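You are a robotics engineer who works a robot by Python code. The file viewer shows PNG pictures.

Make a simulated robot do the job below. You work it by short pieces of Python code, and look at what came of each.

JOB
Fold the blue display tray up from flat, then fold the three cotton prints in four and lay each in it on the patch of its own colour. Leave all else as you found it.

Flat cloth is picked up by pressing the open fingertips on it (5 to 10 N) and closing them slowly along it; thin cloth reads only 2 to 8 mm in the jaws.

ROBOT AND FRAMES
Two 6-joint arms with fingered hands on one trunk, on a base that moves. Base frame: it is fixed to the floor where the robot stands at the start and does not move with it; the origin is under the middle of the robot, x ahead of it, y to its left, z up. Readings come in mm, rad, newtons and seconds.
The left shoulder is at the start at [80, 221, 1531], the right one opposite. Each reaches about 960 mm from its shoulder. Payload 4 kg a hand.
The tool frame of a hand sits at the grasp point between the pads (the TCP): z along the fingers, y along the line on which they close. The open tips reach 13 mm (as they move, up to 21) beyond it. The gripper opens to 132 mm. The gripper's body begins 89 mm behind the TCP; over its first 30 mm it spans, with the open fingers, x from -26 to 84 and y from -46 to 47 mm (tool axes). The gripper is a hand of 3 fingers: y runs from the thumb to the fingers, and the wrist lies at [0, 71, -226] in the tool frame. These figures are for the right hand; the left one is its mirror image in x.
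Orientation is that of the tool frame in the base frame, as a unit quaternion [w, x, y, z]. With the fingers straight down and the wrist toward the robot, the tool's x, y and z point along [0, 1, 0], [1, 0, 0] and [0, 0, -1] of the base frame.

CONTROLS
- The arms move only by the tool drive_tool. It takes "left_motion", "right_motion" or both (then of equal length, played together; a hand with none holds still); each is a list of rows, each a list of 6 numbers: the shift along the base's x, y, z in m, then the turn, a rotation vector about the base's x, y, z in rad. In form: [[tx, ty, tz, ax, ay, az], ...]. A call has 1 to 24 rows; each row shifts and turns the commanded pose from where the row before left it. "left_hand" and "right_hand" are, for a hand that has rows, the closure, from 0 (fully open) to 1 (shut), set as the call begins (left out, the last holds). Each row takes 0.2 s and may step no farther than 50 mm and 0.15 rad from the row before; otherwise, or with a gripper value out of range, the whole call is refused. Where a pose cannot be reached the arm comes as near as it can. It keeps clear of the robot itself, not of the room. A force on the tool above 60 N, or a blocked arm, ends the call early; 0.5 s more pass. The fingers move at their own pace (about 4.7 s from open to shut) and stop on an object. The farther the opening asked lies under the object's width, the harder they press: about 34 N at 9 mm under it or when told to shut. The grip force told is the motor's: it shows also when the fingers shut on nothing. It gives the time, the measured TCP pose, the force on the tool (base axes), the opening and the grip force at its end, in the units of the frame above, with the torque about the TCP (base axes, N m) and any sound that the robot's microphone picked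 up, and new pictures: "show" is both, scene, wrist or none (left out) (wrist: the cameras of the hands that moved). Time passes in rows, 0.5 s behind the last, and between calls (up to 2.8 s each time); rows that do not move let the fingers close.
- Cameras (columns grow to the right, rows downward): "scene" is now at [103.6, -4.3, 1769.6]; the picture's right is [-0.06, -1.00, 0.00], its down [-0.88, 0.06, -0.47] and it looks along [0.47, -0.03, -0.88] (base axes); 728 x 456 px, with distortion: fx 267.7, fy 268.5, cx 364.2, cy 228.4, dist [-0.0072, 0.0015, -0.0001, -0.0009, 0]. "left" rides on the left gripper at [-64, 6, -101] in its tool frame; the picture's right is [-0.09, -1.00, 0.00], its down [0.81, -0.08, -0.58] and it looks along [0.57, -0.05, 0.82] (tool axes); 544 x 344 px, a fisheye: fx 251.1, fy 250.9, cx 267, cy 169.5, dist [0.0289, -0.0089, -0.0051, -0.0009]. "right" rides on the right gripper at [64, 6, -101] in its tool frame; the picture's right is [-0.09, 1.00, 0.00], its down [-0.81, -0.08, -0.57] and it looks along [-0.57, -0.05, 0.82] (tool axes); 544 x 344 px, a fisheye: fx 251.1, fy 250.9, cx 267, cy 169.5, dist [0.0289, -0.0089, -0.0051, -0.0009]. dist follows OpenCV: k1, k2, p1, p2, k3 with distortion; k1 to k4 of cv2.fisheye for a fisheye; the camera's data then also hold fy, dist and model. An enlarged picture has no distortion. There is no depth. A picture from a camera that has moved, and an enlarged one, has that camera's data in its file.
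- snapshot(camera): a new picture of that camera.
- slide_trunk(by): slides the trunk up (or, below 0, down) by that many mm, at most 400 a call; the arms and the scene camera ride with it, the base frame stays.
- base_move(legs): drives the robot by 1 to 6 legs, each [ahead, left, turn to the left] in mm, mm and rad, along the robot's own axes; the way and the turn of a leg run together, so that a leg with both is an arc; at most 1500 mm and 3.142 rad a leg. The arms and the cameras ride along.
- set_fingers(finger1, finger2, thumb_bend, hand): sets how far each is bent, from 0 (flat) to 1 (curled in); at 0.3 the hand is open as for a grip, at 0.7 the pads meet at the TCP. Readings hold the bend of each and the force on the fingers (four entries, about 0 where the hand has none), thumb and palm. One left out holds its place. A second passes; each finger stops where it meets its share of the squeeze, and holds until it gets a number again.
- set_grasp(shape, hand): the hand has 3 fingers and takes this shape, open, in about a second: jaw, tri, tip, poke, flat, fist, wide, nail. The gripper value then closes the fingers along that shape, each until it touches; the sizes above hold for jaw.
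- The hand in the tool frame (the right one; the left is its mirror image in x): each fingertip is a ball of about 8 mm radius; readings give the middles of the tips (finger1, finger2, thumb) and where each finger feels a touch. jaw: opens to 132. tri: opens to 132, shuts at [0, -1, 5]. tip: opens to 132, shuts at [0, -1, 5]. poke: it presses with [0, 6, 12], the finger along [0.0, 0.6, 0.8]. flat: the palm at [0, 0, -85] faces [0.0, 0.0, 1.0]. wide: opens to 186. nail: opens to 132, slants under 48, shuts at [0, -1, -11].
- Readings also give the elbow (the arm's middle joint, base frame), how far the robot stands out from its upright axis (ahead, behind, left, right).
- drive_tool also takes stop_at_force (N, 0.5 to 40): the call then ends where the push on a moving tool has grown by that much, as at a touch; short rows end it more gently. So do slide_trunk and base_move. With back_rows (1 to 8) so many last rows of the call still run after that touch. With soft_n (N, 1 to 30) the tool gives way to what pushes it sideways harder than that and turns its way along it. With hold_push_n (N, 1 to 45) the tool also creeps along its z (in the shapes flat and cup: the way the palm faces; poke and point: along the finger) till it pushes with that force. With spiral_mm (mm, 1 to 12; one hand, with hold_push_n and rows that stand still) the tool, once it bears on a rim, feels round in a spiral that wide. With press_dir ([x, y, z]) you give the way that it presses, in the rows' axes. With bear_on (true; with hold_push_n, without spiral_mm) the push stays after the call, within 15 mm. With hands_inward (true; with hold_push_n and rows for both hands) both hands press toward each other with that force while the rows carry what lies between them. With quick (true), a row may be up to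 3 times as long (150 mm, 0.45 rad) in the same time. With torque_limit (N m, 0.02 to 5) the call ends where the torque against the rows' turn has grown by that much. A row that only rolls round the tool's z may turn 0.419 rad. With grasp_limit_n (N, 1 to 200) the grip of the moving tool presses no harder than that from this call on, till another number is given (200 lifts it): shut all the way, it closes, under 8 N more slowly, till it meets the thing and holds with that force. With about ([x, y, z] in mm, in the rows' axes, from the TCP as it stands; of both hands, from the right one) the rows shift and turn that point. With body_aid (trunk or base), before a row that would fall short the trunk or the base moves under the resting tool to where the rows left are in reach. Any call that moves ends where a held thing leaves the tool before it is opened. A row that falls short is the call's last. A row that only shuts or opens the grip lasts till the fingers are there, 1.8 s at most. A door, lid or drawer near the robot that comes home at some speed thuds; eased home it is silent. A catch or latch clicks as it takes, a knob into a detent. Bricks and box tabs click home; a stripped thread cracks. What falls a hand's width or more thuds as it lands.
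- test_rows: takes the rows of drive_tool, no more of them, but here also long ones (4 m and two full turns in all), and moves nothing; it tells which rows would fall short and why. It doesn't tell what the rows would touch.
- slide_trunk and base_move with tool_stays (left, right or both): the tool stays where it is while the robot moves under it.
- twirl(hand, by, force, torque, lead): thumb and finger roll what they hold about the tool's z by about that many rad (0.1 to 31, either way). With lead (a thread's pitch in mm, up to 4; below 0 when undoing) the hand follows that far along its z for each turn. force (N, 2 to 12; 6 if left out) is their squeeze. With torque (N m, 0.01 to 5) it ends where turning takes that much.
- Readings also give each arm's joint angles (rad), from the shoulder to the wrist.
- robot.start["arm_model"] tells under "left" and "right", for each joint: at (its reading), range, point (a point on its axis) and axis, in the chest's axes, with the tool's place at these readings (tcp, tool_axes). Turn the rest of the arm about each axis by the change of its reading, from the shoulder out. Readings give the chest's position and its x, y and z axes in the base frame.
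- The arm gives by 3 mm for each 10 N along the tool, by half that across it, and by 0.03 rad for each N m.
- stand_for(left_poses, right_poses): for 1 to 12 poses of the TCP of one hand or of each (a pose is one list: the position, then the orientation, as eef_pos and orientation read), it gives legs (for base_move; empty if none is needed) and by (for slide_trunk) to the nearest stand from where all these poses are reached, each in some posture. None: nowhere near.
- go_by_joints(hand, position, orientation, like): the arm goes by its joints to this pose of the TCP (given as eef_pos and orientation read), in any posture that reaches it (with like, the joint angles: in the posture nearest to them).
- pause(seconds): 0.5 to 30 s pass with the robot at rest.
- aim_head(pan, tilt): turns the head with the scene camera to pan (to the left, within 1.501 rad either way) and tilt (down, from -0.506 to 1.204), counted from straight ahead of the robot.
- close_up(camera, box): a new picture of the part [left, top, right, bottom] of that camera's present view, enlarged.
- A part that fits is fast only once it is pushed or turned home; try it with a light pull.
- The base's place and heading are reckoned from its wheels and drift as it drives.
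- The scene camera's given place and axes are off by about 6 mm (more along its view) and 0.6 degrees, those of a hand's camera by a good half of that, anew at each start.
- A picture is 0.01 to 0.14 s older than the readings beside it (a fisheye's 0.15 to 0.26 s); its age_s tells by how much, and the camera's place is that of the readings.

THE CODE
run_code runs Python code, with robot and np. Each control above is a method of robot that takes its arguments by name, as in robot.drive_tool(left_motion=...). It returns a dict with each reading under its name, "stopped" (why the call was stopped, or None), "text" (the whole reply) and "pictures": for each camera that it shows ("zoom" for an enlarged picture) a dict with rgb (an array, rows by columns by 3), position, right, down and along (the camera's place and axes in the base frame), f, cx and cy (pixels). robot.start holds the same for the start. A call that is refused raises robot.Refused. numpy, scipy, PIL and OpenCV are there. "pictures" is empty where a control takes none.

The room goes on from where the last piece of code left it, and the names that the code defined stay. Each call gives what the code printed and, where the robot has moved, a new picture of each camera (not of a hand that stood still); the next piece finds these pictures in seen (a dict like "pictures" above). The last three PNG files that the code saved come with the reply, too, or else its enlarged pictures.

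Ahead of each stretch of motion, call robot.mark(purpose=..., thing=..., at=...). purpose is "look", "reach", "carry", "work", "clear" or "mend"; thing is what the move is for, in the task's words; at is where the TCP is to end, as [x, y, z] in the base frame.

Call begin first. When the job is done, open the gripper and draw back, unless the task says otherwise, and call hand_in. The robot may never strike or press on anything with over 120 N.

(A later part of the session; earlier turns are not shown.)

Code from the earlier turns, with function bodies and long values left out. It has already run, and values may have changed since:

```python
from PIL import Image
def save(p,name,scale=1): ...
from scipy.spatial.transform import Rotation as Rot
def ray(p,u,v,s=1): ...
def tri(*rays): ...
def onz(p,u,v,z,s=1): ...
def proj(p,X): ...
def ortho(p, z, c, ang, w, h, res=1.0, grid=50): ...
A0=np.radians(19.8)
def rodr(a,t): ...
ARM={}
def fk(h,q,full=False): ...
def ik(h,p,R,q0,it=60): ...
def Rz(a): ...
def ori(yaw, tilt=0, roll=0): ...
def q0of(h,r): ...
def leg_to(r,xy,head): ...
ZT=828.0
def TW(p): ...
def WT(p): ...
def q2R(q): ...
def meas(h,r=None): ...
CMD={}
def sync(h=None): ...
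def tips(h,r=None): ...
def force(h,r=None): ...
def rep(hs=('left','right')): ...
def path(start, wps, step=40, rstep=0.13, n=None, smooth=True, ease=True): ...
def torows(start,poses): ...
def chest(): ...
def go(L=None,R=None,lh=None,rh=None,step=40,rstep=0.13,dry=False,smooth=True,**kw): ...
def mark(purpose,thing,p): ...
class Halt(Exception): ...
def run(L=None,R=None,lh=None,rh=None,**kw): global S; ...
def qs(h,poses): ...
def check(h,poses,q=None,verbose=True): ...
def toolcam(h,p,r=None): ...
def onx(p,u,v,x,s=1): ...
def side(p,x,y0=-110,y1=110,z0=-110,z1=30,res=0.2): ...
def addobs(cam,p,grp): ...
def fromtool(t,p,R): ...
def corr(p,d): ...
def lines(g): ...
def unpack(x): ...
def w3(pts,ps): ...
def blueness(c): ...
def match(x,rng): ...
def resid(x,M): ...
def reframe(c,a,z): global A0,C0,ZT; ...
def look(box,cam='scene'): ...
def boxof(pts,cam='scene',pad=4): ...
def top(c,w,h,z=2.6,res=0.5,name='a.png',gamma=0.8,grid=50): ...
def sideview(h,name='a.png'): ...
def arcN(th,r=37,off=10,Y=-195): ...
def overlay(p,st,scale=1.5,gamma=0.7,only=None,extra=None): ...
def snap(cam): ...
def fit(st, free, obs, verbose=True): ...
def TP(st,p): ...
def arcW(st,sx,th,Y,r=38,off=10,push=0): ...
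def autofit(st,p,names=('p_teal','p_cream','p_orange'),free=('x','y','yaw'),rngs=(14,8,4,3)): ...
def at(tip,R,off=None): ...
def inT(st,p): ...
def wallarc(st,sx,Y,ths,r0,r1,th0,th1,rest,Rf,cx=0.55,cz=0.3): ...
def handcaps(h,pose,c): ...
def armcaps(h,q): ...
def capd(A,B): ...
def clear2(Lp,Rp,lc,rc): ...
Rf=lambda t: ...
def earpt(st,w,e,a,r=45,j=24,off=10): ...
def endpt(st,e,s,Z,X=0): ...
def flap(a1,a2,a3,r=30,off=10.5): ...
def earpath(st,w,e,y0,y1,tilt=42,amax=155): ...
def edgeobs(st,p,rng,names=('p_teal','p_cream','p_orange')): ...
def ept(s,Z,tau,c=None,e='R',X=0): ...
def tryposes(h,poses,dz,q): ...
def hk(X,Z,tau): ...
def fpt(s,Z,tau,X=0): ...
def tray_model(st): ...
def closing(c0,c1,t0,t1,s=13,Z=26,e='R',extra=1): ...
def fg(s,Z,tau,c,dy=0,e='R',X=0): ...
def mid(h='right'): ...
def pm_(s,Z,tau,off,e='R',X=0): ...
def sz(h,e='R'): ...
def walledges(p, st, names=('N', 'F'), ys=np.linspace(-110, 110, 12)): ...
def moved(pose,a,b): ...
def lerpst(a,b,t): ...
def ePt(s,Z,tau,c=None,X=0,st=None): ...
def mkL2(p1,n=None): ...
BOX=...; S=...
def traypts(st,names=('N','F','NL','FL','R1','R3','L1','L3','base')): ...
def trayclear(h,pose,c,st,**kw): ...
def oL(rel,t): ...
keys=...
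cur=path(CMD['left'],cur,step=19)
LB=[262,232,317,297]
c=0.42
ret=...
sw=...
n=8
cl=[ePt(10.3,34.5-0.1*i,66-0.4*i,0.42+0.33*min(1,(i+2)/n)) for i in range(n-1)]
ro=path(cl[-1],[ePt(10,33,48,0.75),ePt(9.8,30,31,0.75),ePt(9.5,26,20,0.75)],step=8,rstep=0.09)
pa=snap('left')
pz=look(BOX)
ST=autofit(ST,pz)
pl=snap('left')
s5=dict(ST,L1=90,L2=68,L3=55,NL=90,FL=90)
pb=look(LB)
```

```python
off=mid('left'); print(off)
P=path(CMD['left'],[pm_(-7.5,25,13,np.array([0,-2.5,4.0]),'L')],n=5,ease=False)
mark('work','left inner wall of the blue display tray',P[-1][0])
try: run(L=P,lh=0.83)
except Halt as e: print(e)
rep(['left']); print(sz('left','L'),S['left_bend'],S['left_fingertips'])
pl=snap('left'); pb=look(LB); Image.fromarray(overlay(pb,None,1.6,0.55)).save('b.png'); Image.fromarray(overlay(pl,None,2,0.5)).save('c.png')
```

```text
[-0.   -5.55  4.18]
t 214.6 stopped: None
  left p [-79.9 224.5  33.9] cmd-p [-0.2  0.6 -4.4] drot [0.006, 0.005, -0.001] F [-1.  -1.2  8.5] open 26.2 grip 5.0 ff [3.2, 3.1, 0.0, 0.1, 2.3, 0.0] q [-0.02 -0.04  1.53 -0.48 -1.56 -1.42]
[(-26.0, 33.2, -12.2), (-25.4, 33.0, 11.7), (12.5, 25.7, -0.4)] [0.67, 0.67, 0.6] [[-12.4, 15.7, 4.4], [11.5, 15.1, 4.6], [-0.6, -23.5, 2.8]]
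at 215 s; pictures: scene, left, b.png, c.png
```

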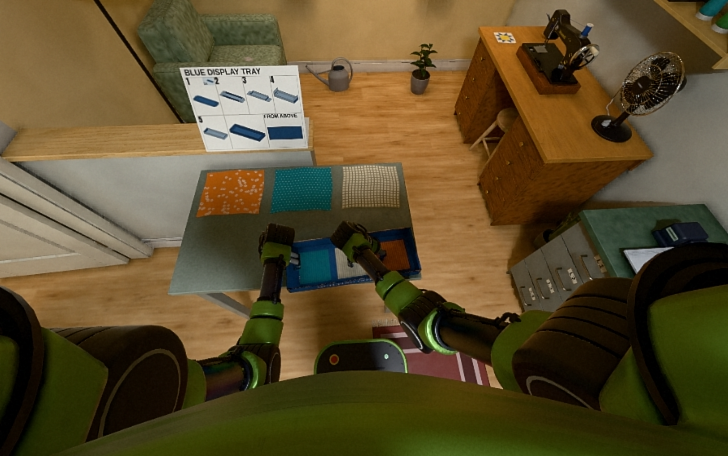

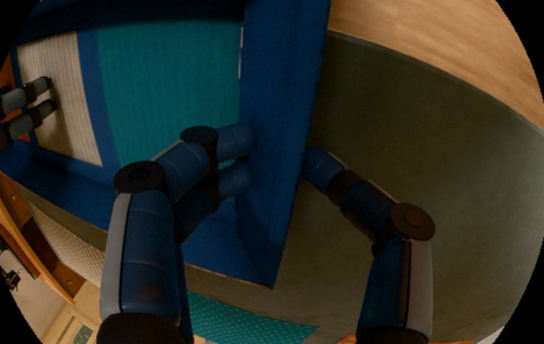

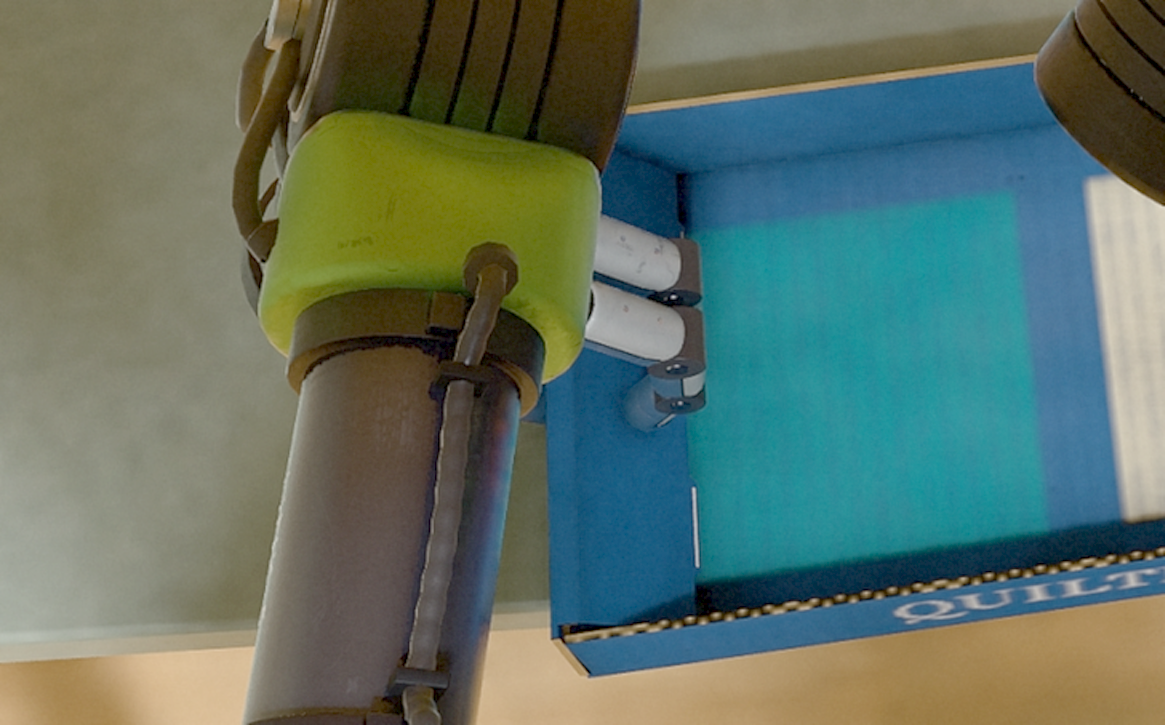

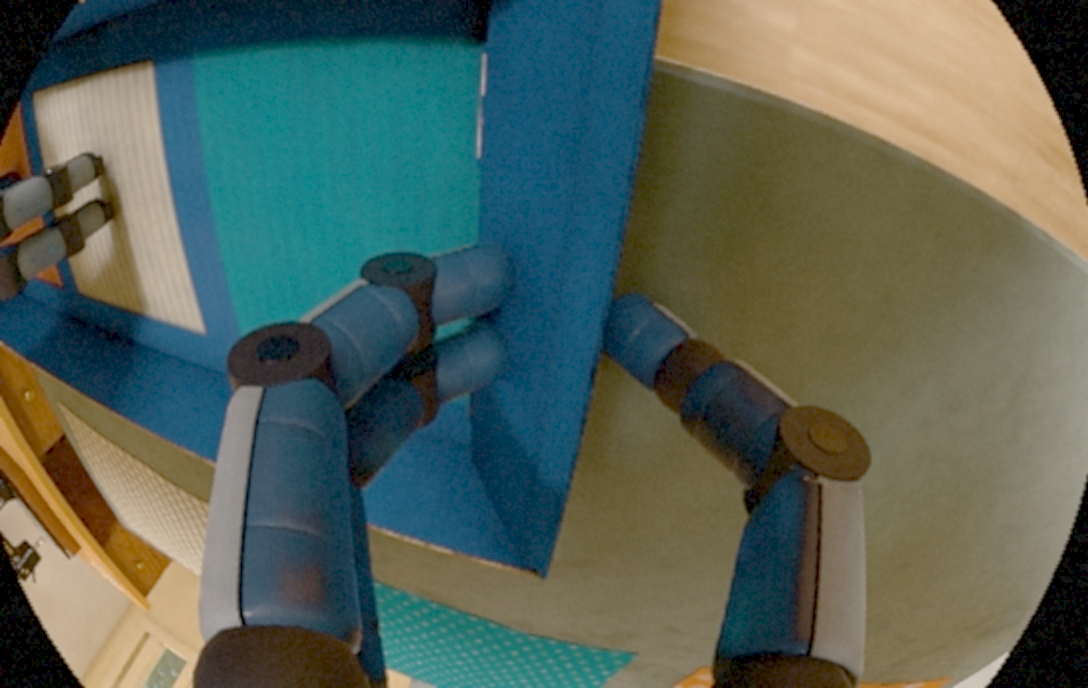

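```python
A=pm_(-8.0,17,4,np.array([0,-3.0,4.0]),'L')
P=path(CMD['left'],[A],n=4,ease=False)
B=pm_(-1.5,22,17,np.array([0,-1.0,3.2]),'L'); P2=path(A,[B],n=6,ease=False)
print(clear2(P+P2,[CMD['right']],0.85,0.25))
mark('work','left inner wall of the blue display tray',B[0])
try:
    run(L=P); rep(['left']); print(sz('left','L'),S['left_bend'],S['left_fingertips']); pa=snap('left')
    if force('left')[2]<16: run(L=P2+[B],lh=1.0,grasp_limit_n=200)
except Halt as e: print(e)
rep(['left']); print(sz('left','L'),S['left_bend'],S['left_fingertips'])
pl=snap('left'); pb=look(LB); Image.fromarray(overlay(pb,None,1.6,0.55)).save('b.png'); Image.fromarray(overlay(pl,None,2,0.5)).save('c.png'); Image.fromarray(overlay(pa,None,2,0.5)).save('a.png')
```

```text
(54.5, 'wrist/wrist')
t 216.0 stopped: None
  left p [-79.6 223.6  27.2] cmd-p [-0.4 -0.2 -6. ] drot [0.006, 0.004, -0.002] F [-0.2  1.6 10.7] open 22.8 grip 2.8 ff [3.4, 2.9, 0.1, 0.1, 6.1, 0.0] q [-0.12 -0.01  1.46 -0.62 -1.61 -1.32]
[(-23.1, 23.7, -11.0), (-22.9, 23.6, 12.8), (11.5, 22.3, 0.8)] [0.69, 0.68, 0.61] [[-11.5, 12.2, 4.4], [12.3, 12.0, 4.6], [0.4, -22.4, 3.2]]
t 218.1 stopped: None
  left p [-80.6 231.8  24.9] cmd-p [-0.2  0.8  0.5] drot [-0.0, 0.001, -0.001] F [ 1.4 -5.2  0.6] open 19.2 grip 30.9 ff [12.4, 11.8, 0.0, 0.0, 22.4, 0.0] q [ 0.04 -0.04  1.51 -0.42 -1.51 -1.47]
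[(-16.7, 24.2, -12.5), (-16.4, 23.8, 12.2), (13.3, 19.2, -0.4)] [0.67, 0.67, 0.62] [[-12.6, 13.5, 4.8], [12.1, 13.1, 5.2], [-0.5, -16.6, 0.9]]
at 218 s; pictures: scene, left, b.png, c.png, a.png
```

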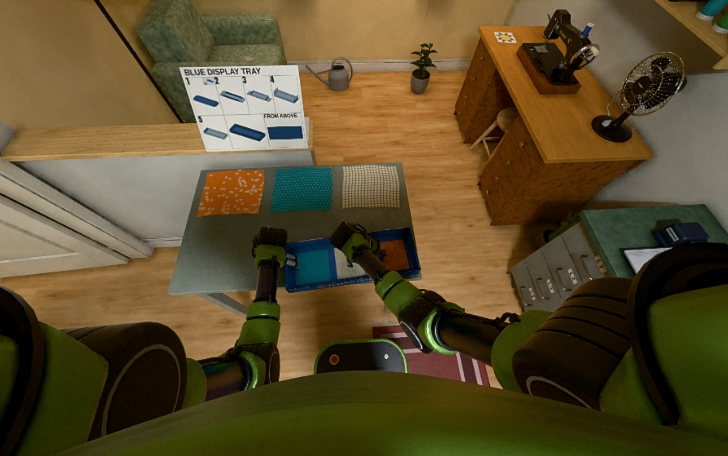

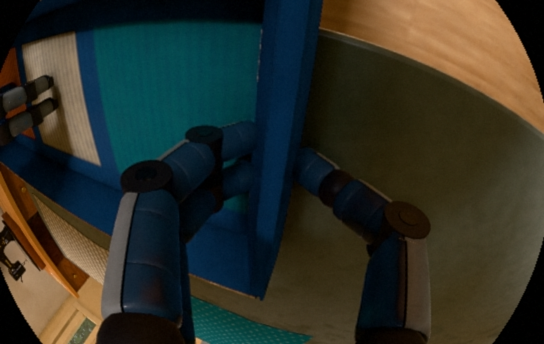

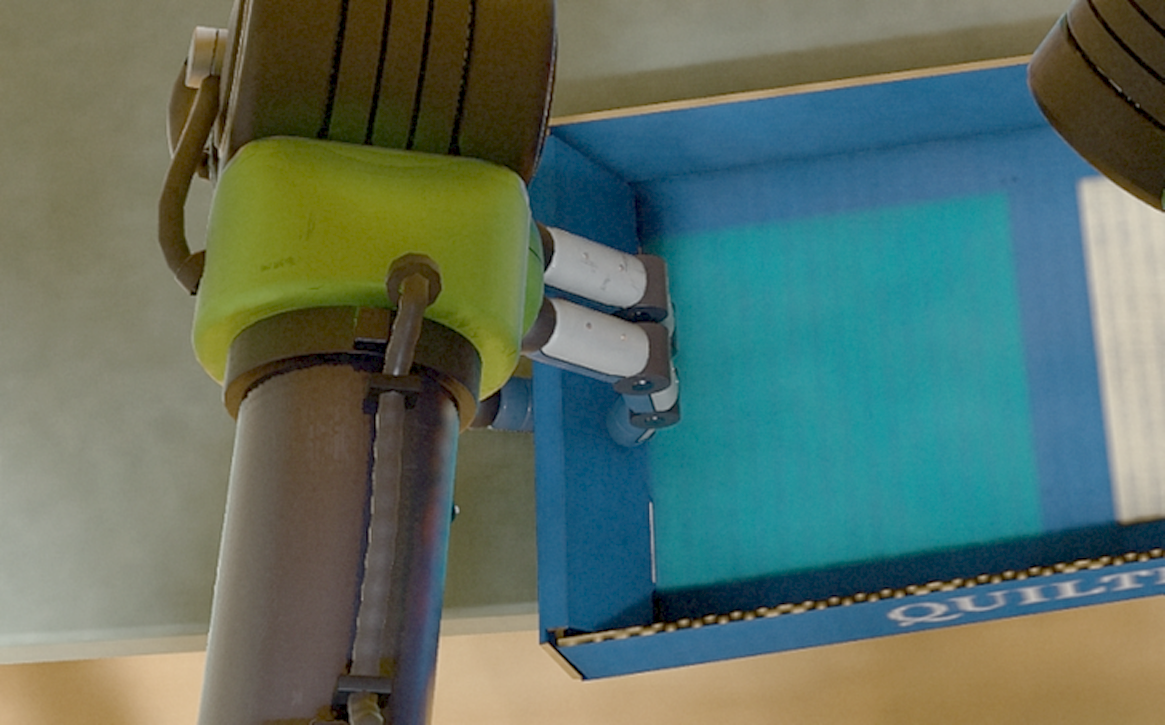

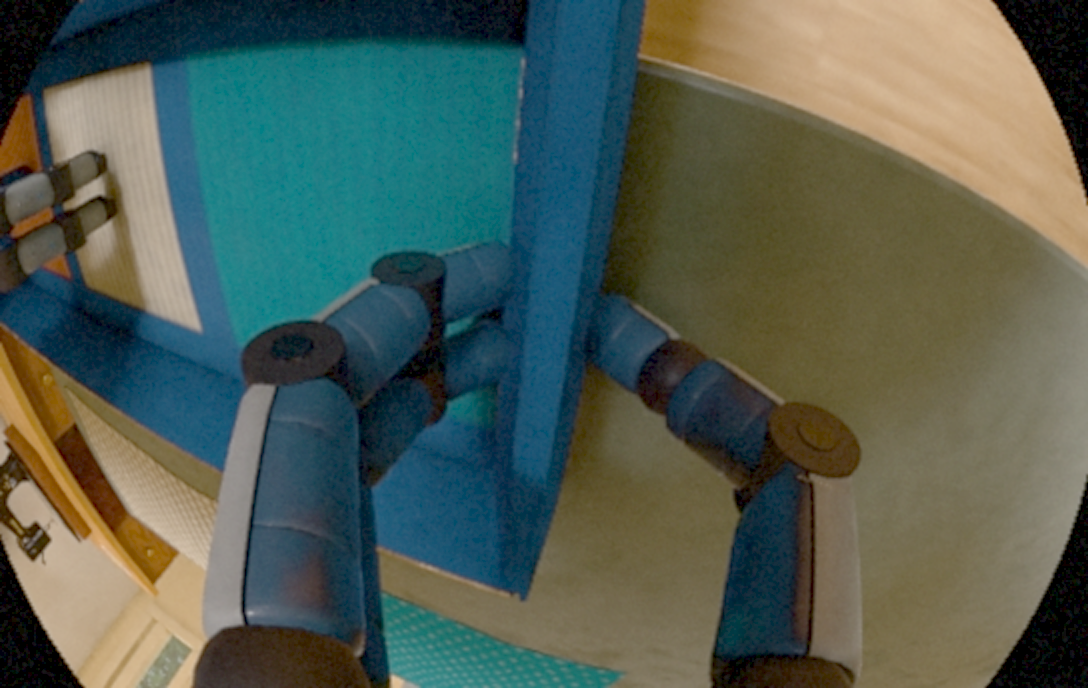

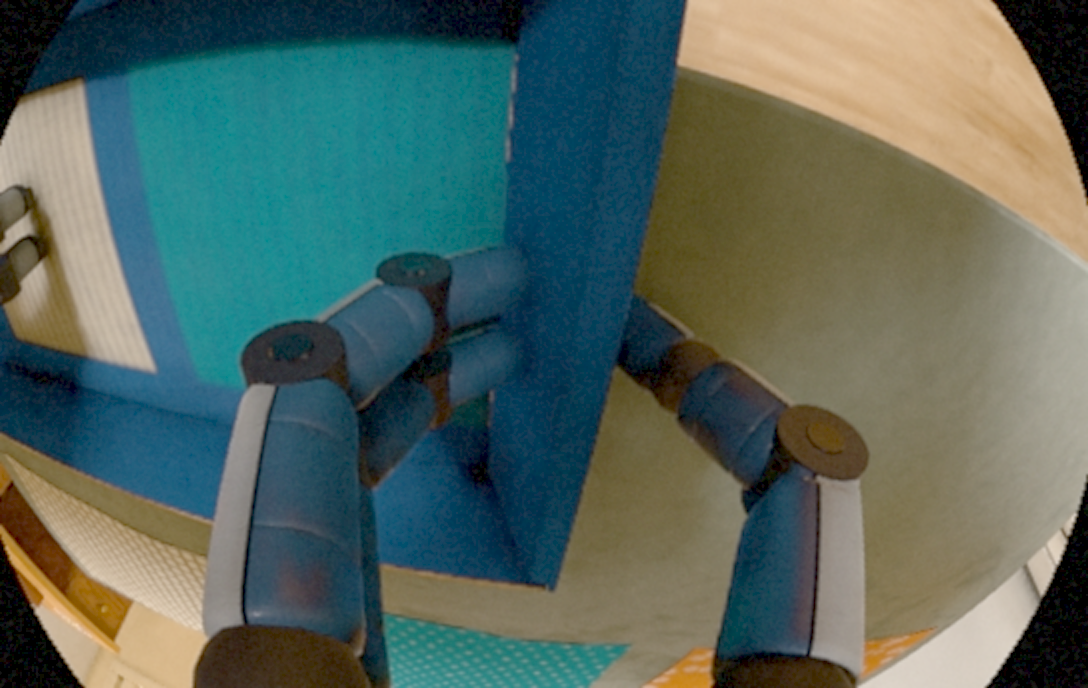

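```python
pz=look(BOX); ST=autofit(ST,pz); print(sz('left','L'))
off=mid('left'); t=tips('left'); cc=(t[:2].mean(0)+t[2])/2
inw=np.ravel(endpt(ST,'L',0,0)-endpt(ST,'L',1,0))
B=at(cc+inw*2.0+np.array([0,0,4.5]),oL(90,26),off)
P=path(CMD['left'],[B],n=5,ease=False)
try: run(L=P+[B])
except Halt as e: print(e)
rep(); print(sz('left','L'),S['left_bend'],S['left_fingertips'])
pl=snap('left'); pb=look(LB); Image.fromarray(overlay(pb,None,1.6,0.55)).save('b.png'); Image.fromarray(overlay(pl,None,2,0.5)).save('c.png')
```

```text
{'x': -61.3, 'y': 2.2, 'yaw': 5.0} rms 0.57 max 1.4
edge points 41
[(-19.4, 24.2, -11.9), (-19.2, 23.8, 12.8), (10.5, 19.2, 0.4)]
t 219.9 stopped: None
  left p [-81.  231.6  26.6] cmd-p [ 0.1 -1.3  2.9] drot [-0.003, 0.001, 0.002] F [ 0.1  3.3 -3.1] open 15.6 grip 34.4 ff [12.6, 12.5, 0.0, 0.1, 30.3, 0.1] q [ 0.13 -0.04  1.52 -0.27 -1.47 -1.57]
  right p [-67.2 -50.3  16.6] cmd-p [-1.9 -2.2 -8.6] drot [-0.016, 0.004, -0.006] F [-1.  -1.5 20. ] open 98.4 grip 0.0 ff [7.7, 6.7, 0.0, 0.0, 5.6, 0.0] q [-0.58  0.22  1.14 -0.58 -1.68 -1.04]
[(-11.9, 26.3, -11.5), (-11.6, 25.8, 12.4), (7.9, 19.0, 0.0)] [0.71, 0.71, 0.63] [[-11.9, 5.9, 3.2], [12.0, 5.3, 3.5], [-0.4, -15.1, 1.1]]
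at 220 s; pictures: scene, left, b.png, c.png
```

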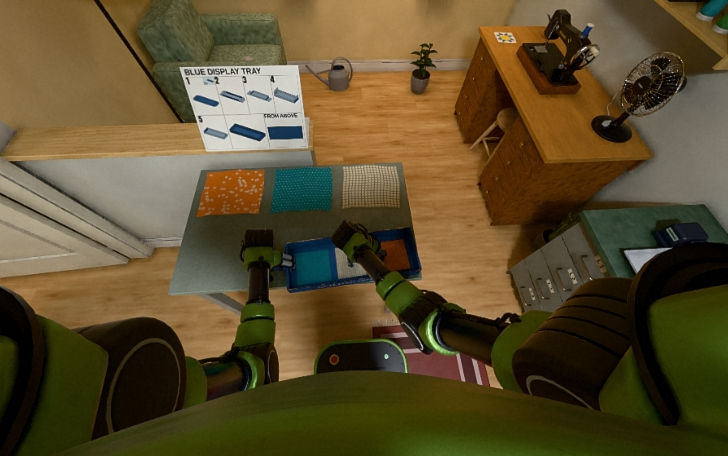

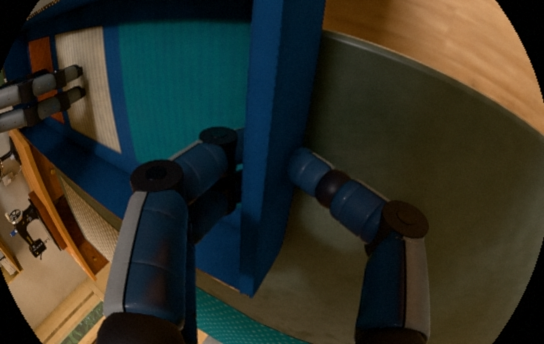

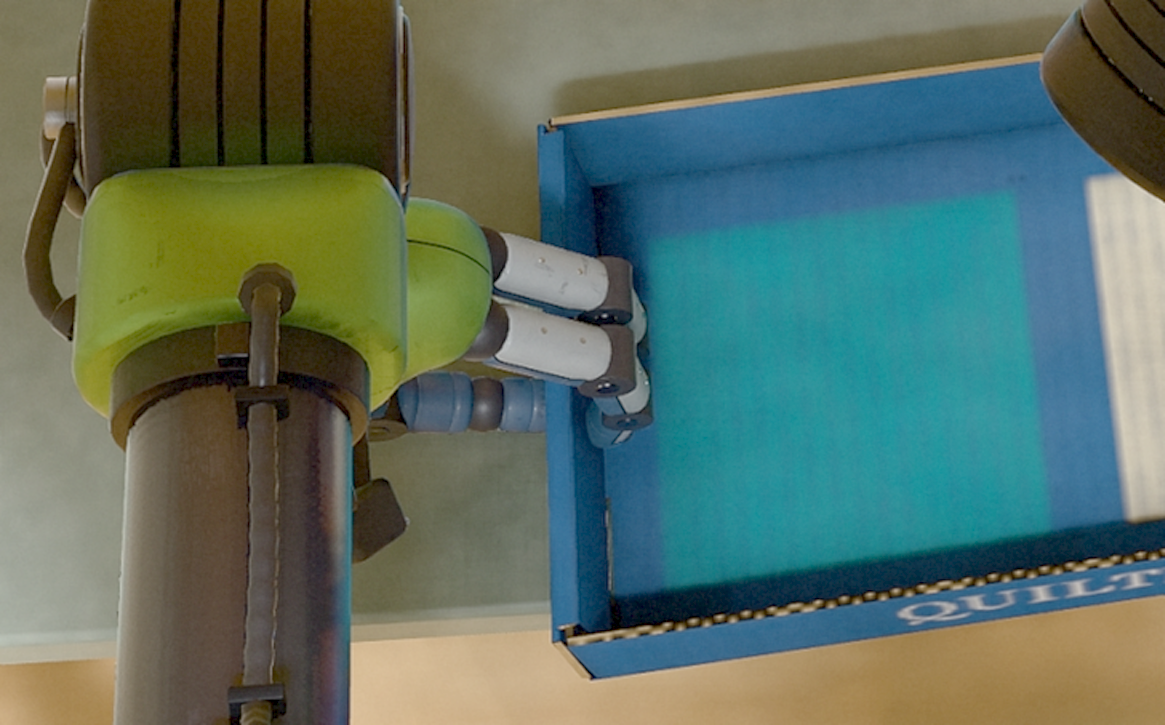

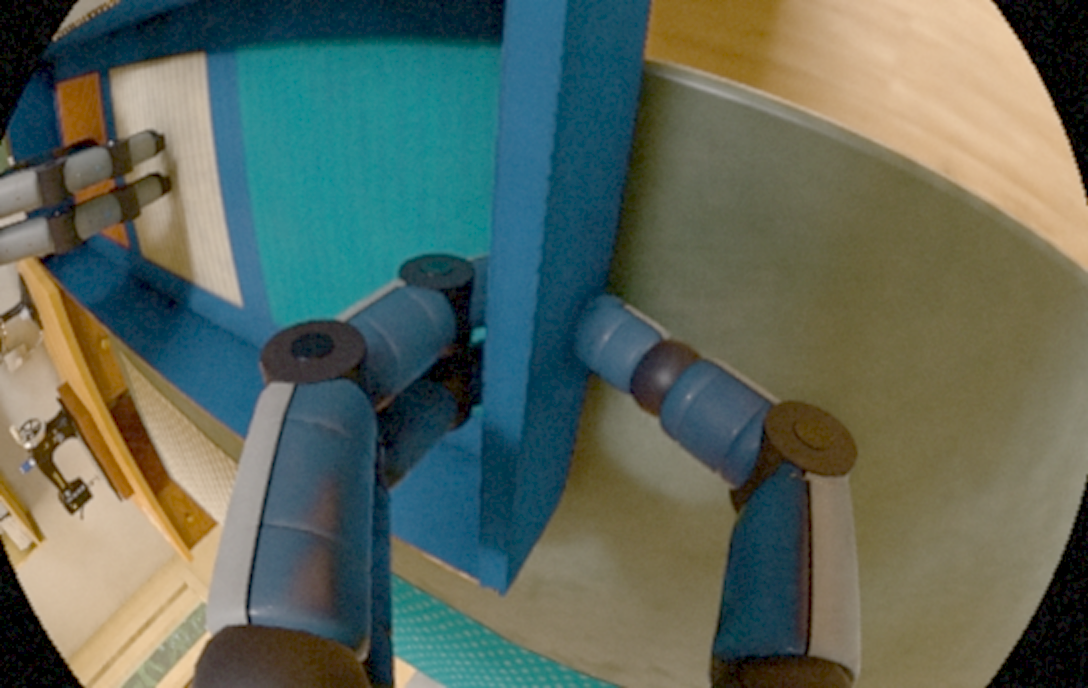

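```python
off=mid('left'); t=tips('left'); cc=(t[:2].mean(0)+t[2])/2
B=at(np.r_[cc[:2],14.5],oL(90,0),off)
P=path(CMD['left'],[B],n=8,ease=False); print(clear2(P,[CMD['right']],0.93,0.25))
mark('work','left inner wall of the blue display tray',B[0])
try: run(L=P+[B]*2,lh=1.0,grasp_limit_n=8)
except Halt as e: print(e)
rep(); print(sz('left','L'),S['left_bend'],S['left_fingertips'])
pl=snap('left'); pb=look(LB); Image.fromarray(overlay(pb,None,1.6,0.55)).save('b.png'); Image.fromarray(overlay(pl,None,2,0.5)).save('c.png')
```

```text
(44.4, 'wrist/wrist')
t 222.1 stopped: None
  >> left_mean force: [-1.14, -1.48, 6.83]
  >> right_mean force: [0.2, -1.27, 18.48]
  >> heard: click, click
  left p [-80.2 229.8  20.5] cmd-p [-0.9  0.4 -3.8] drot [0.002, 0.002, 0.001] F [-1.7 -1.5  6.7] open 13.0 grip 7.6 ff [3.6, 2.8, 0.0, 0.1, 5.0, 0.0] q [-0.15  0.01  1.42 -0.69 -1.62 -1.28]
  right p [-67.3 -50.9  16.1] cmd-p [-1.9 -1.6 -8.1] drot [-0.009, 0.005, -0.006] F [ 0.  -1.1 18.2] open 100.3 grip 0.1 ff [10.6, 0.4, 0.0, 0.0, 7.4, 0.0] q [-0.58  0.22  1.12 -0.58 -1.68 -1.03]
[(-12.9, 17.5, -10.7), (-12.4, 17.0, 13.1), (10.3, 17.4, 0.6)] [0.72, 0.71, 0.64] [[-11.8, 5.8, 3.0], [12.0, 5.3, 3.5], [-0.5, -17.4, 3.1]]
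at 222 s; pictures: scene, left, b.png, c.png
```

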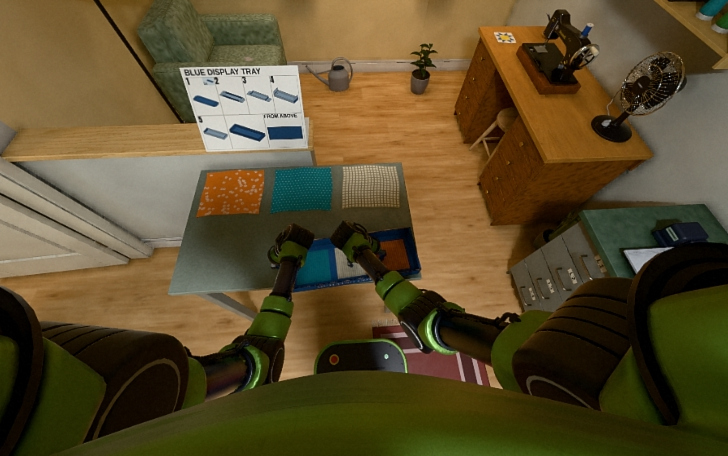

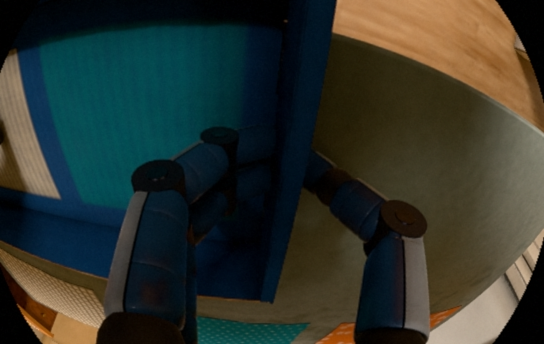

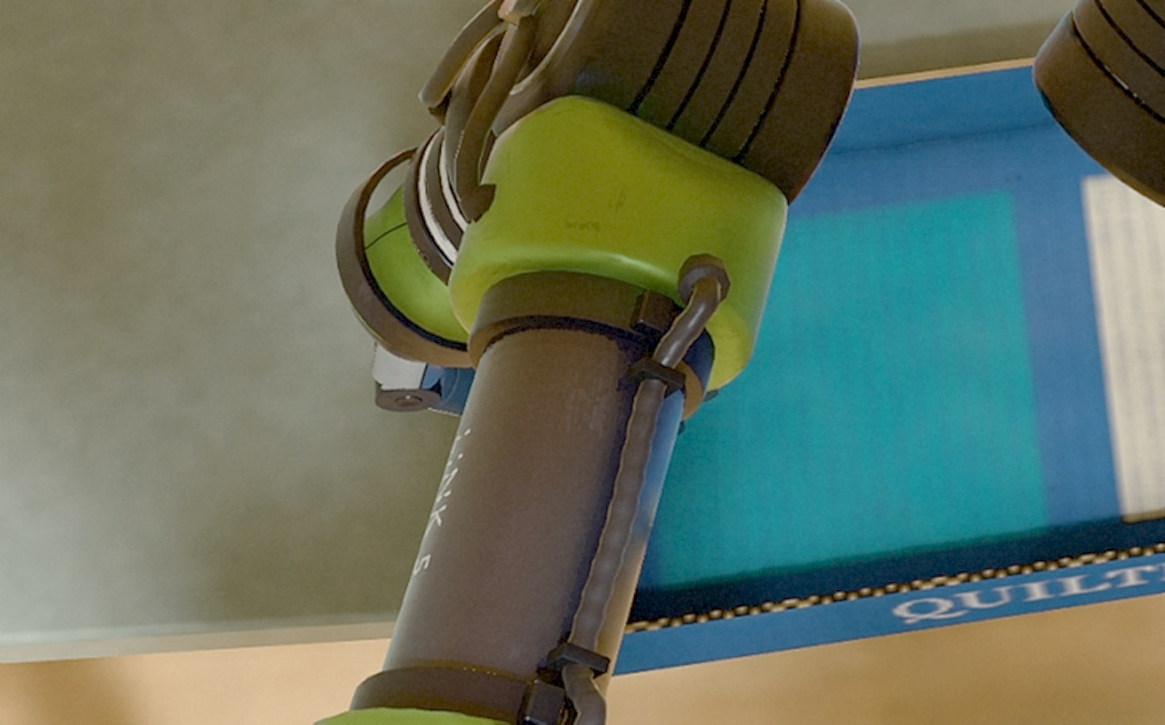

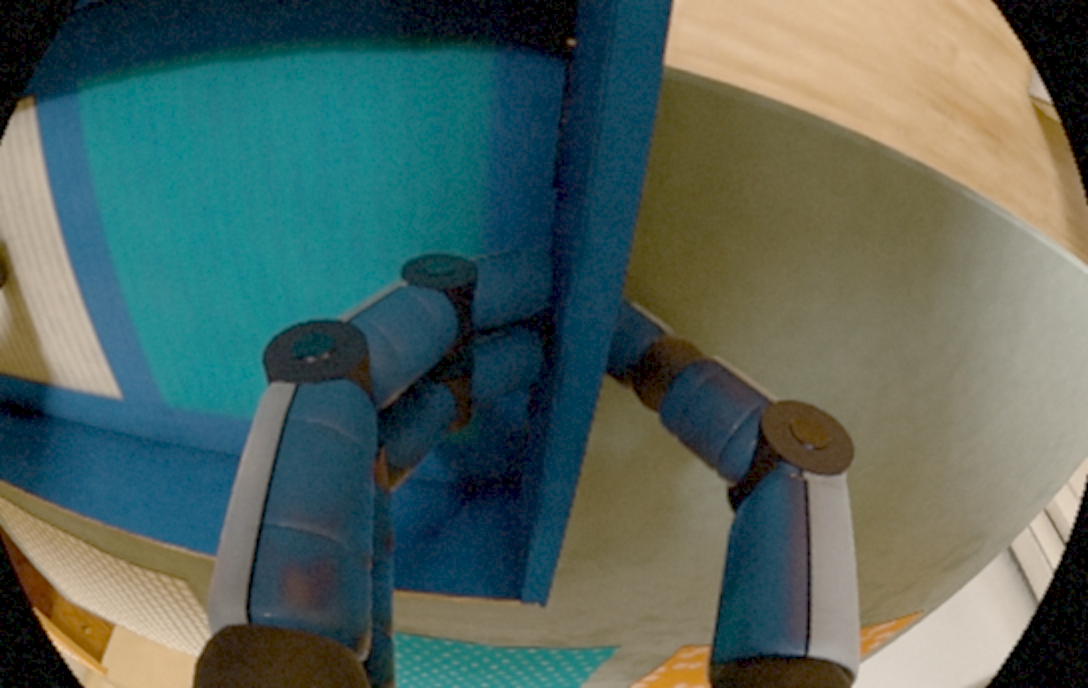

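```python
ST.update(L1=89,L2=90,L3=90,NL=90,FL=90); pz=look(BOX); ST=autofit(ST,pz)
pp=top((285,200),940,300,z=1,res=0.6,name='a.png')
ps=snap('scene'); pb=look([180,260,440,390]); Image.fromarray(overlay(pb,None,2,0.6)).save('b.png')
print(robot.start['arm_model']['left'])
```

```text
{'x': -60.3, 'y': 0.2, 'yaw': 4.9} rms 0.46 max 0.9
edge points 37
{'at': [0.11502, 0.85067, 0.0, 0.32201, -0.07645, -1.86523, -0.11153], 'range': [[-1.8675, 1.8675], [-1.15192, 2.16421], [0.0, 0.0], [0.03491, 2.56563], [-2.86234, 2.86234], [-2.00713, 2.00713], [-3.00197, 3.00197]], 'point': [[73.9, 220.8, 104.0], [74.3, 220.8, 0.4], [158.6, 230.5, -73.5], [380.0, 256.1, -217.2], [465.9, 266.0, -294.3], [679.2, 290.6, -383.7], [634.4, 290.5, -437.6]], 'axis': [[-0.0037, 0.0, 1.0], [0.1148, -0.9934, 0.0004], [0.0, 0.0, 0.0], [0.1148, -0.9934, 0.0004], [-0.9171, -0.1059, 0.3844], [0.0853, -0.9939, -0.0701], [0.6389, 0.0005, 0.7693]], 'slides': [False, False, False, False, False, False, False], 'tcp': [609.6, 290.4, -609.7], 'tool_axes': [[0.0003, 1.0, -0.0009], [1.0, -0.0003, 0.0051], [0.0051, -0.0009, -1.0]]}
at 222 s; pictures: a.png, b.png
```

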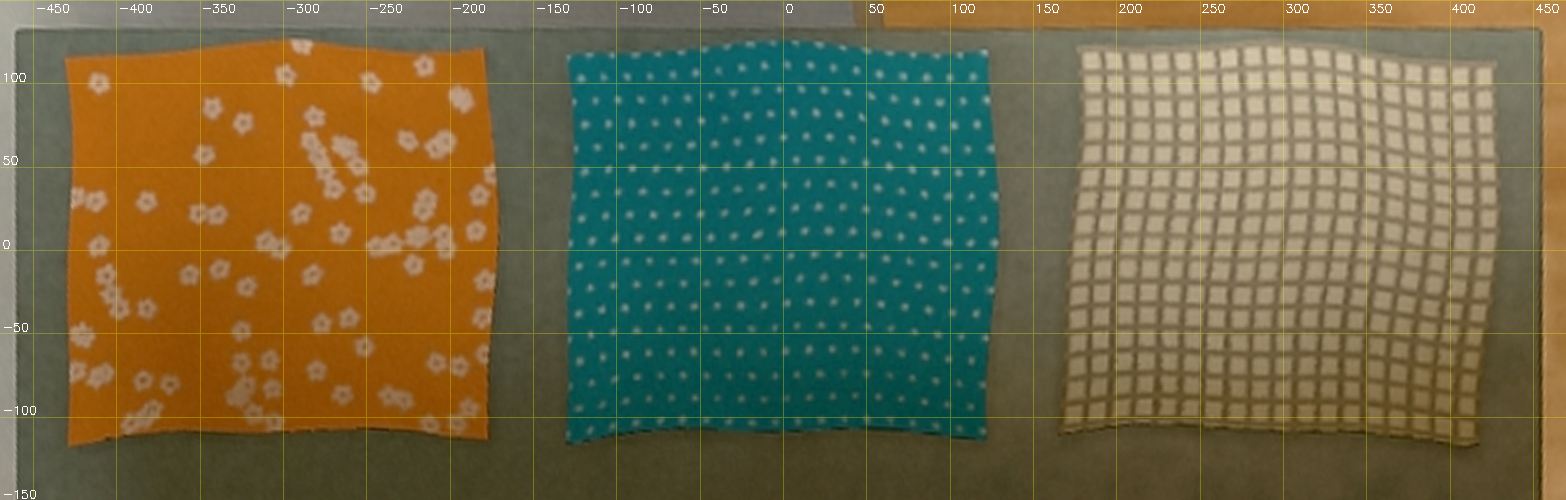

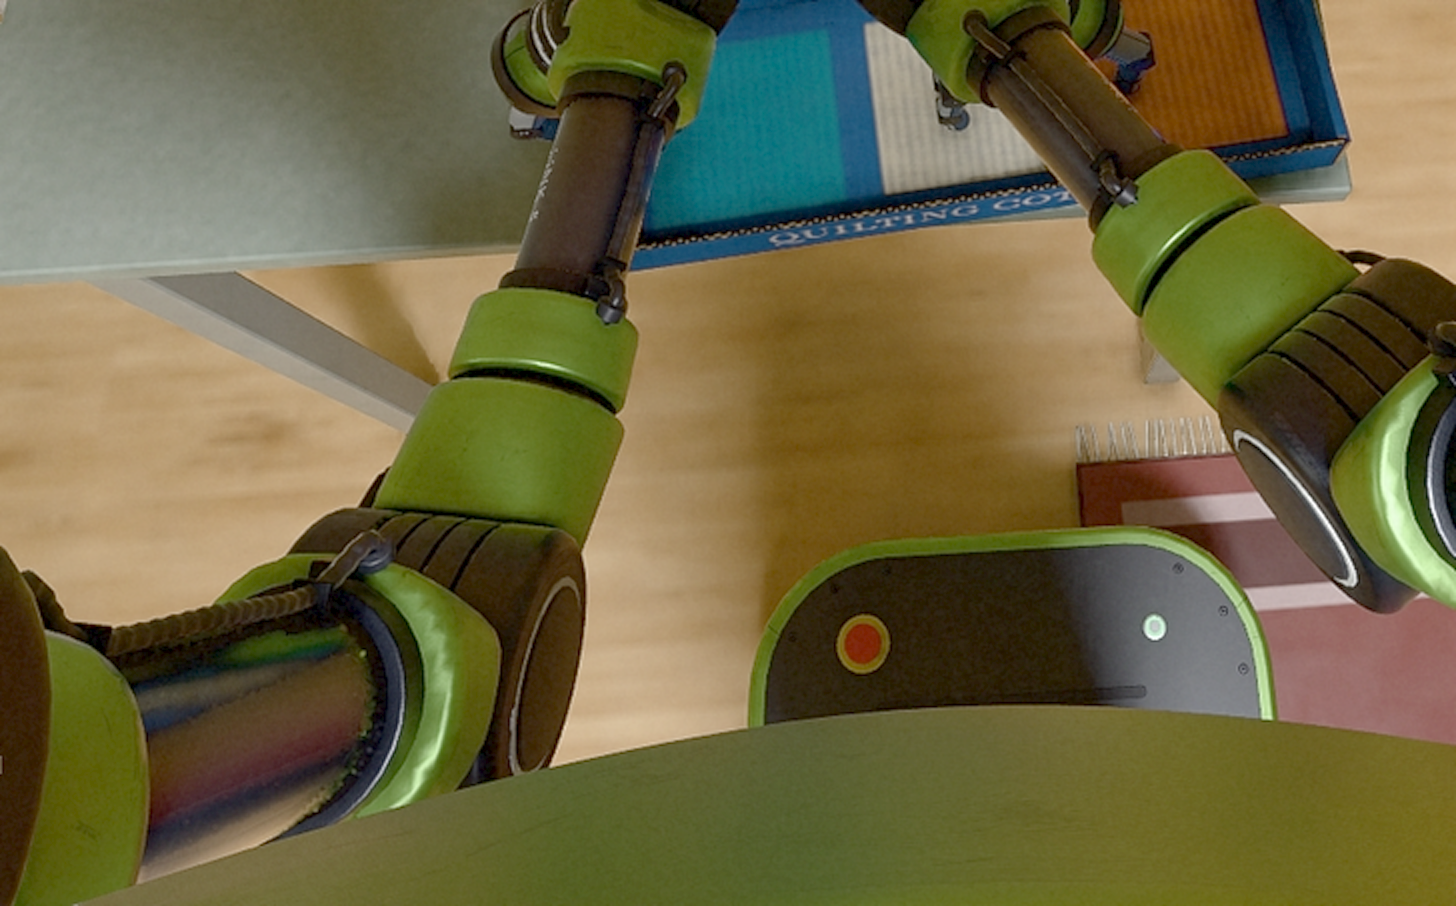

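```python
x,y,h=S['robot x, y, heading']; print('base in table',WT((x,y,ZT)),np.degrees(h-A0))
for z in (200,300,400):
    print(z,[ (Rz(-h)@(onz(pb,u,v,z,2)-[x,y,0])).round(0).tolist() for u,v in ((1000,533),(750,715),(1277,715),(800,590),(1225,575))])
print('right leg foot',[WT(onz(pb,u,v,0,2)).round(0) for u,v in ((1146,383),(1180,380))])
print('rug corner',WT(onz(pb,1077,462,5,2)).round(0))
print('left leg foot',[WT(onz(ps,u,v,0)).round(0) for u,v in ((257,321),(261,314))])
c,Rc=chest(); print('chest',WT(c),'shoulder',WT(c+Rc@ARM['left']['pt'][1]),WT(c+Rc@ARM['right']['pt'][1]))
print(ARM['left']['pt'],ARM['left']['rg'])
def Tq(p,R):
    q=Rot.from_matrix(Rz(A0)@R).as_quat(); return [*map(float,TW(p)),float(q[3]),float(q[0]),float(q[1]),float(q[2])]
for nm,Y in (('teal',202),('cream',-96),('orange',504)):
    r=robot.stand_for(left_poses=[Tq((287,Y+92,14),ori(0))],right_poses=[Tq((287,Y-92,14),ori(0))]); print(nm,{k:v for k,v in r.items() if k not in('pictures',)})
```

```text
base in table [-526.71  -21.      0.  ] -0.9586760546023928
200 [[248.0, 10.0, 200.0], [104.0, 249.0, 200.0], [77.0, -242.0, 200.0], [208.0, 204.0, 200.0], [199.0, -207.0, 200.0]]
300 [[238.0, 11.0, 300.0], [103.0, 235.0, 300.0], [77.0, -225.0, 300.0], [200.0, 193.0, 300.0], [192.0, -192.0, 300.0]]
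400 [[228.0, 12.0, 400.0], [102.0, 221.0, 400.0], [78.0, -208.0, 400.0], [193.0, 182.0, 400.0], [185.0, -178.0, 400.0]]
right leg foot [array([-108., -197., -820.]), array([-107., -237., -820.])]
rug corner [-190. -109. -815.]
left leg foot [array([-106.,  615., -820.]), array([ -64.,  595., -820.])]
chest [-525.65   12.6   713.1 ] shoulder [-447.08  231.88  709.09] [-455.65 -209.65  717.93]
[[  73.9  220.8  104. ]
 [  74.3  220.8    0.4]
 [ 380.   256.1 -217.2]
 [ 465.9  266.  -294.3]
 [ 679.2  290.6 -383.7]
 [ 634.4  290.5 -437.6]] [[-1.87  1.87]
 [-1.15  2.16]
 [ 0.03  2.57]
 [-2.86  2.86]
 [-2.01  2.01]
 [-3.    3.  ]]
teal {'stopped': None, 'text': 'legs: None\nby: None', 'legs': None, 'by': None}
cream {'stopped': None, 'text': 'legs: None\nby: None', 'legs': None, 'by': None}
orange {'stopped': None, 'text': 'legs: None\nby: None', 'legs': None, 'by': None}
at 222 s; pictures: scene
```

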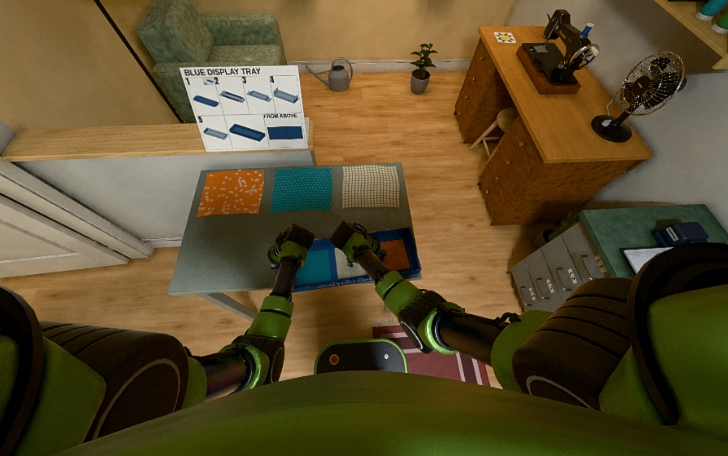

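```python
LEGS=[(-108,-66,-239,-195),(-108,-66,593,637)]
def legclear(bx,by,hd):
    best=1e9
    for x0,x1,y0,y1 in LEGS:
        for x in (x0,x1):
            for y in np.linspace(y0,y1,4):
                q=Rz(-np.radians(hd))[:2,:2]@np.array([x-bx,y-by]); d=np.abs(q)-[250-125,245-125]
                best=min(best,np.linalg.norm(np.maximum(d,0))+min(max(d),0)-125)
    return best
def feas(h,poses,bx,by,hd,zs,q=None,rug=0):
    Rc=Rz(np.radians(hd))@rodr([1,0,0],-0.02*rug); c=np.array([bx,by,-820])+Rc@[0,0,zs+820]
    q=np.array([0,1.0,0.4,0,-1.7,0]) if q is None else q; out=[]
    for p,R in poses:
        q,ep,er=ik(h,Rc.T@(np.array(p,float)-c),Rc.T@R,q,80); out.append(np.r_[q,ep+er*300])
    return np.array(out)
def score(Xc,Yc,bx,by,hd,zs,rug=0):
    m=1e9
    for h,sg in (('left',1),('right',-1)):
        Q=feas(h,[((Xc,Yc+sg*100,8),ori(0)),((Xc,Yc+sg*100,40),ori(0,3)),((Xc,Yc+sg*100,140),ori(0,22))],bx,by,hd,zs,rug=rug)
        m=min(m,(2.0-np.abs(Q[:,4]).max())*400,(Q[:,2].min()-0.2)*150) if Q[:,6].max()<1 else min(m,-Q[:,6].max())
    return m
for bx in (-390,-370,-350,-330,-310):
    print(bx,[(zs,round(score(287,200,bx,200,0,zs))) for zs in (480,510,540,570,600,630)])
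for by,hd in ((-96,0),(-40,-5),(-40,-10),(0,-10),(0,-15),(40,-12),(40,-18),(70,-20)):
    bx=max(b for b in range(-420,-290,5) if legclear(b,by,hd)>=20)
    print(by,hd,bx,[(zs,round(score(287,-96,bx,by,hd,zs))) for zs in (480,510,540,570,600)])
```

```text
-390 [(480, -261), (510, -1141), (540, -1187), (570, -120), (600, -74), (630, -75)]
-370 [(480, -297), (510, -245), (540, -1101), (570, -147), (600, -100), (630, -58)]
-350 [(480, -332), (510, -276), (540, -223), (570, -173), (600, -1182), (630, -1148)]
-330 [(480, -367), (510, -306), (540, -250), (570, -196), (600, -1846), (630, -1125)]
-310 [(480, -403), (510, -336), (540, -275), (570, -218), (600, -165), (630, -1421)]
-96 0 -380 [(480, -279), (510, -229), (540, -1176), (570, -134), (600, -88)]
-40 -5 -365 [(480, -306), (510, -254), (540, -1164), (570, -1238), (600, -108)]
-40 -10 -355 [(480, -1101), (510, -300), (540, -244), (570, -192), (600, -141)]
0 -10 -345 [(480, -338), (510, -1145), (540, -1123), (570, -179), (600, -1210)]
0 -15 -335 [(480, -1110), (510, -326), (540, -1231), (570, -1220), (600, -160)]
40 -12 -320 [(480, -345), (510, -290), (540, -236), (570, -1228), (600, -1278)]
40 -18 -310 [(480, -396), (510, -334), (540, -275), (570, -1218), (600, -1249)]
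70 -20 -295 [(480, -389), (510, -329), (540, -1159), (570, -216), (600, -1242)]
at 222 s; pictures: none, as the robot has not moved
```

```python
def sweep(h,p,yaws,bx,by,hd,zs,tilt=0):
    sg=1 if h=='right' else -1
    return feas(h,[(p,ori(sg*y,tilt)) for y in yaws],bx,by,hd,zs,q=np.array([0,0.6,0.8,-0.6*1,-1.4,-1.5]) if h=='left' else np.array([0,0.6,0.8,-0.6,-1.4,-1.5]))
print(q0of('left',S),q0of('right',S))
yaws=[90,110,130,145,155,160,165,170,175,180,185,190]
for bx,zs in ((-450,560),(-450,500),(-410,600),(-410,520)):
    for off in (60,100):
        Q=sweep('right',(287,-off,10),yaws,bx,0,0,zs); print(bx,zs,off,[(y,*np.round(q[[3,4,5]],1).tolist()) for y,q in zip(yaws,Q) if q[6]<1 and y>=155])
Q=sweep('left',(287,100,10),yaws,-450,0,0,560); print(Q.round(2))
```

```text
[-0.15  0.01  1.42 -0.69 -1.62 -1.28] [-0.58  0.22  1.12 -0.58 -1.68 -1.03]
-450 560 60 []
-450 560 100 []
-450 500 60 [(155, -0.5, -1.1, -2.3), (160, -0.5, -1.1, -2.4), (165, -0.4, -1.1, -2.5), (170, -0.3, -1.0, -2.6), (175, -0.3, -1.0, -2.7), (180, -0.2, -1.0, -2.8), (185, -0.1, -1.0, -2.9)]
-450 500 100 [(155, -0.5, -1.1, -2.4), (160, -0.4, -1.1, -2.5), (165, -0.4, -1.1, -2.6), (170, -0.3, -1.1, -2.7), (175, -0.2, -1.0, -2.8), (180, -0.2, -1.0, -2.9)]
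-410 600 60 []
-410 600 100 []
-410 520 60 []
-410 520 100 [(155, -0.5, -1.2, -2.4), (160, -0.4, -1.1, -2.5), (165, -0.4, -1.1, -2.6), (170, -0.3, -1.1, -2.7), (175, -0.2, -1.1, -2.8), (180, -0.2, -1.1, -2.9)]
[[ -0.28   1.11   0.03  -0.65  -1.41  -1.09  53.14]
 [ -0.29   1.1    0.03  -0.74  -1.19  -1.33  28.77]
 [ -0.28   1.07   0.06  -0.79  -0.97  -1.59   0.03]
 [ -0.28   0.89   0.57  -0.59  -1.01   3.   537.37]
 [ -0.27   1.04   0.22  -0.62  -0.78   3.   451.4 ]
 [ -0.25   0.91   0.46  -0.51  -0.83   3.   383.03]
 [ -0.24   0.81   0.63  -0.42  -0.86   3.   319.46]
 [ -0.23   0.76   0.72  -0.34  -0.85   3.   265.69]
 [ -0.21   0.72   0.77  -0.26  -0.84   3.   213.75]
 [ -0.2    0.7    0.81  -0.17  -0.83   3.   162.02]
 [ -0.19   0.68   0.83  -0.09  -0.82   3.   110.09]
 [ -0.18   0.67   0.85  -0.    -0.82   3.    58.04]]
at 222 s; pictures: none, as the robot has not moved
```

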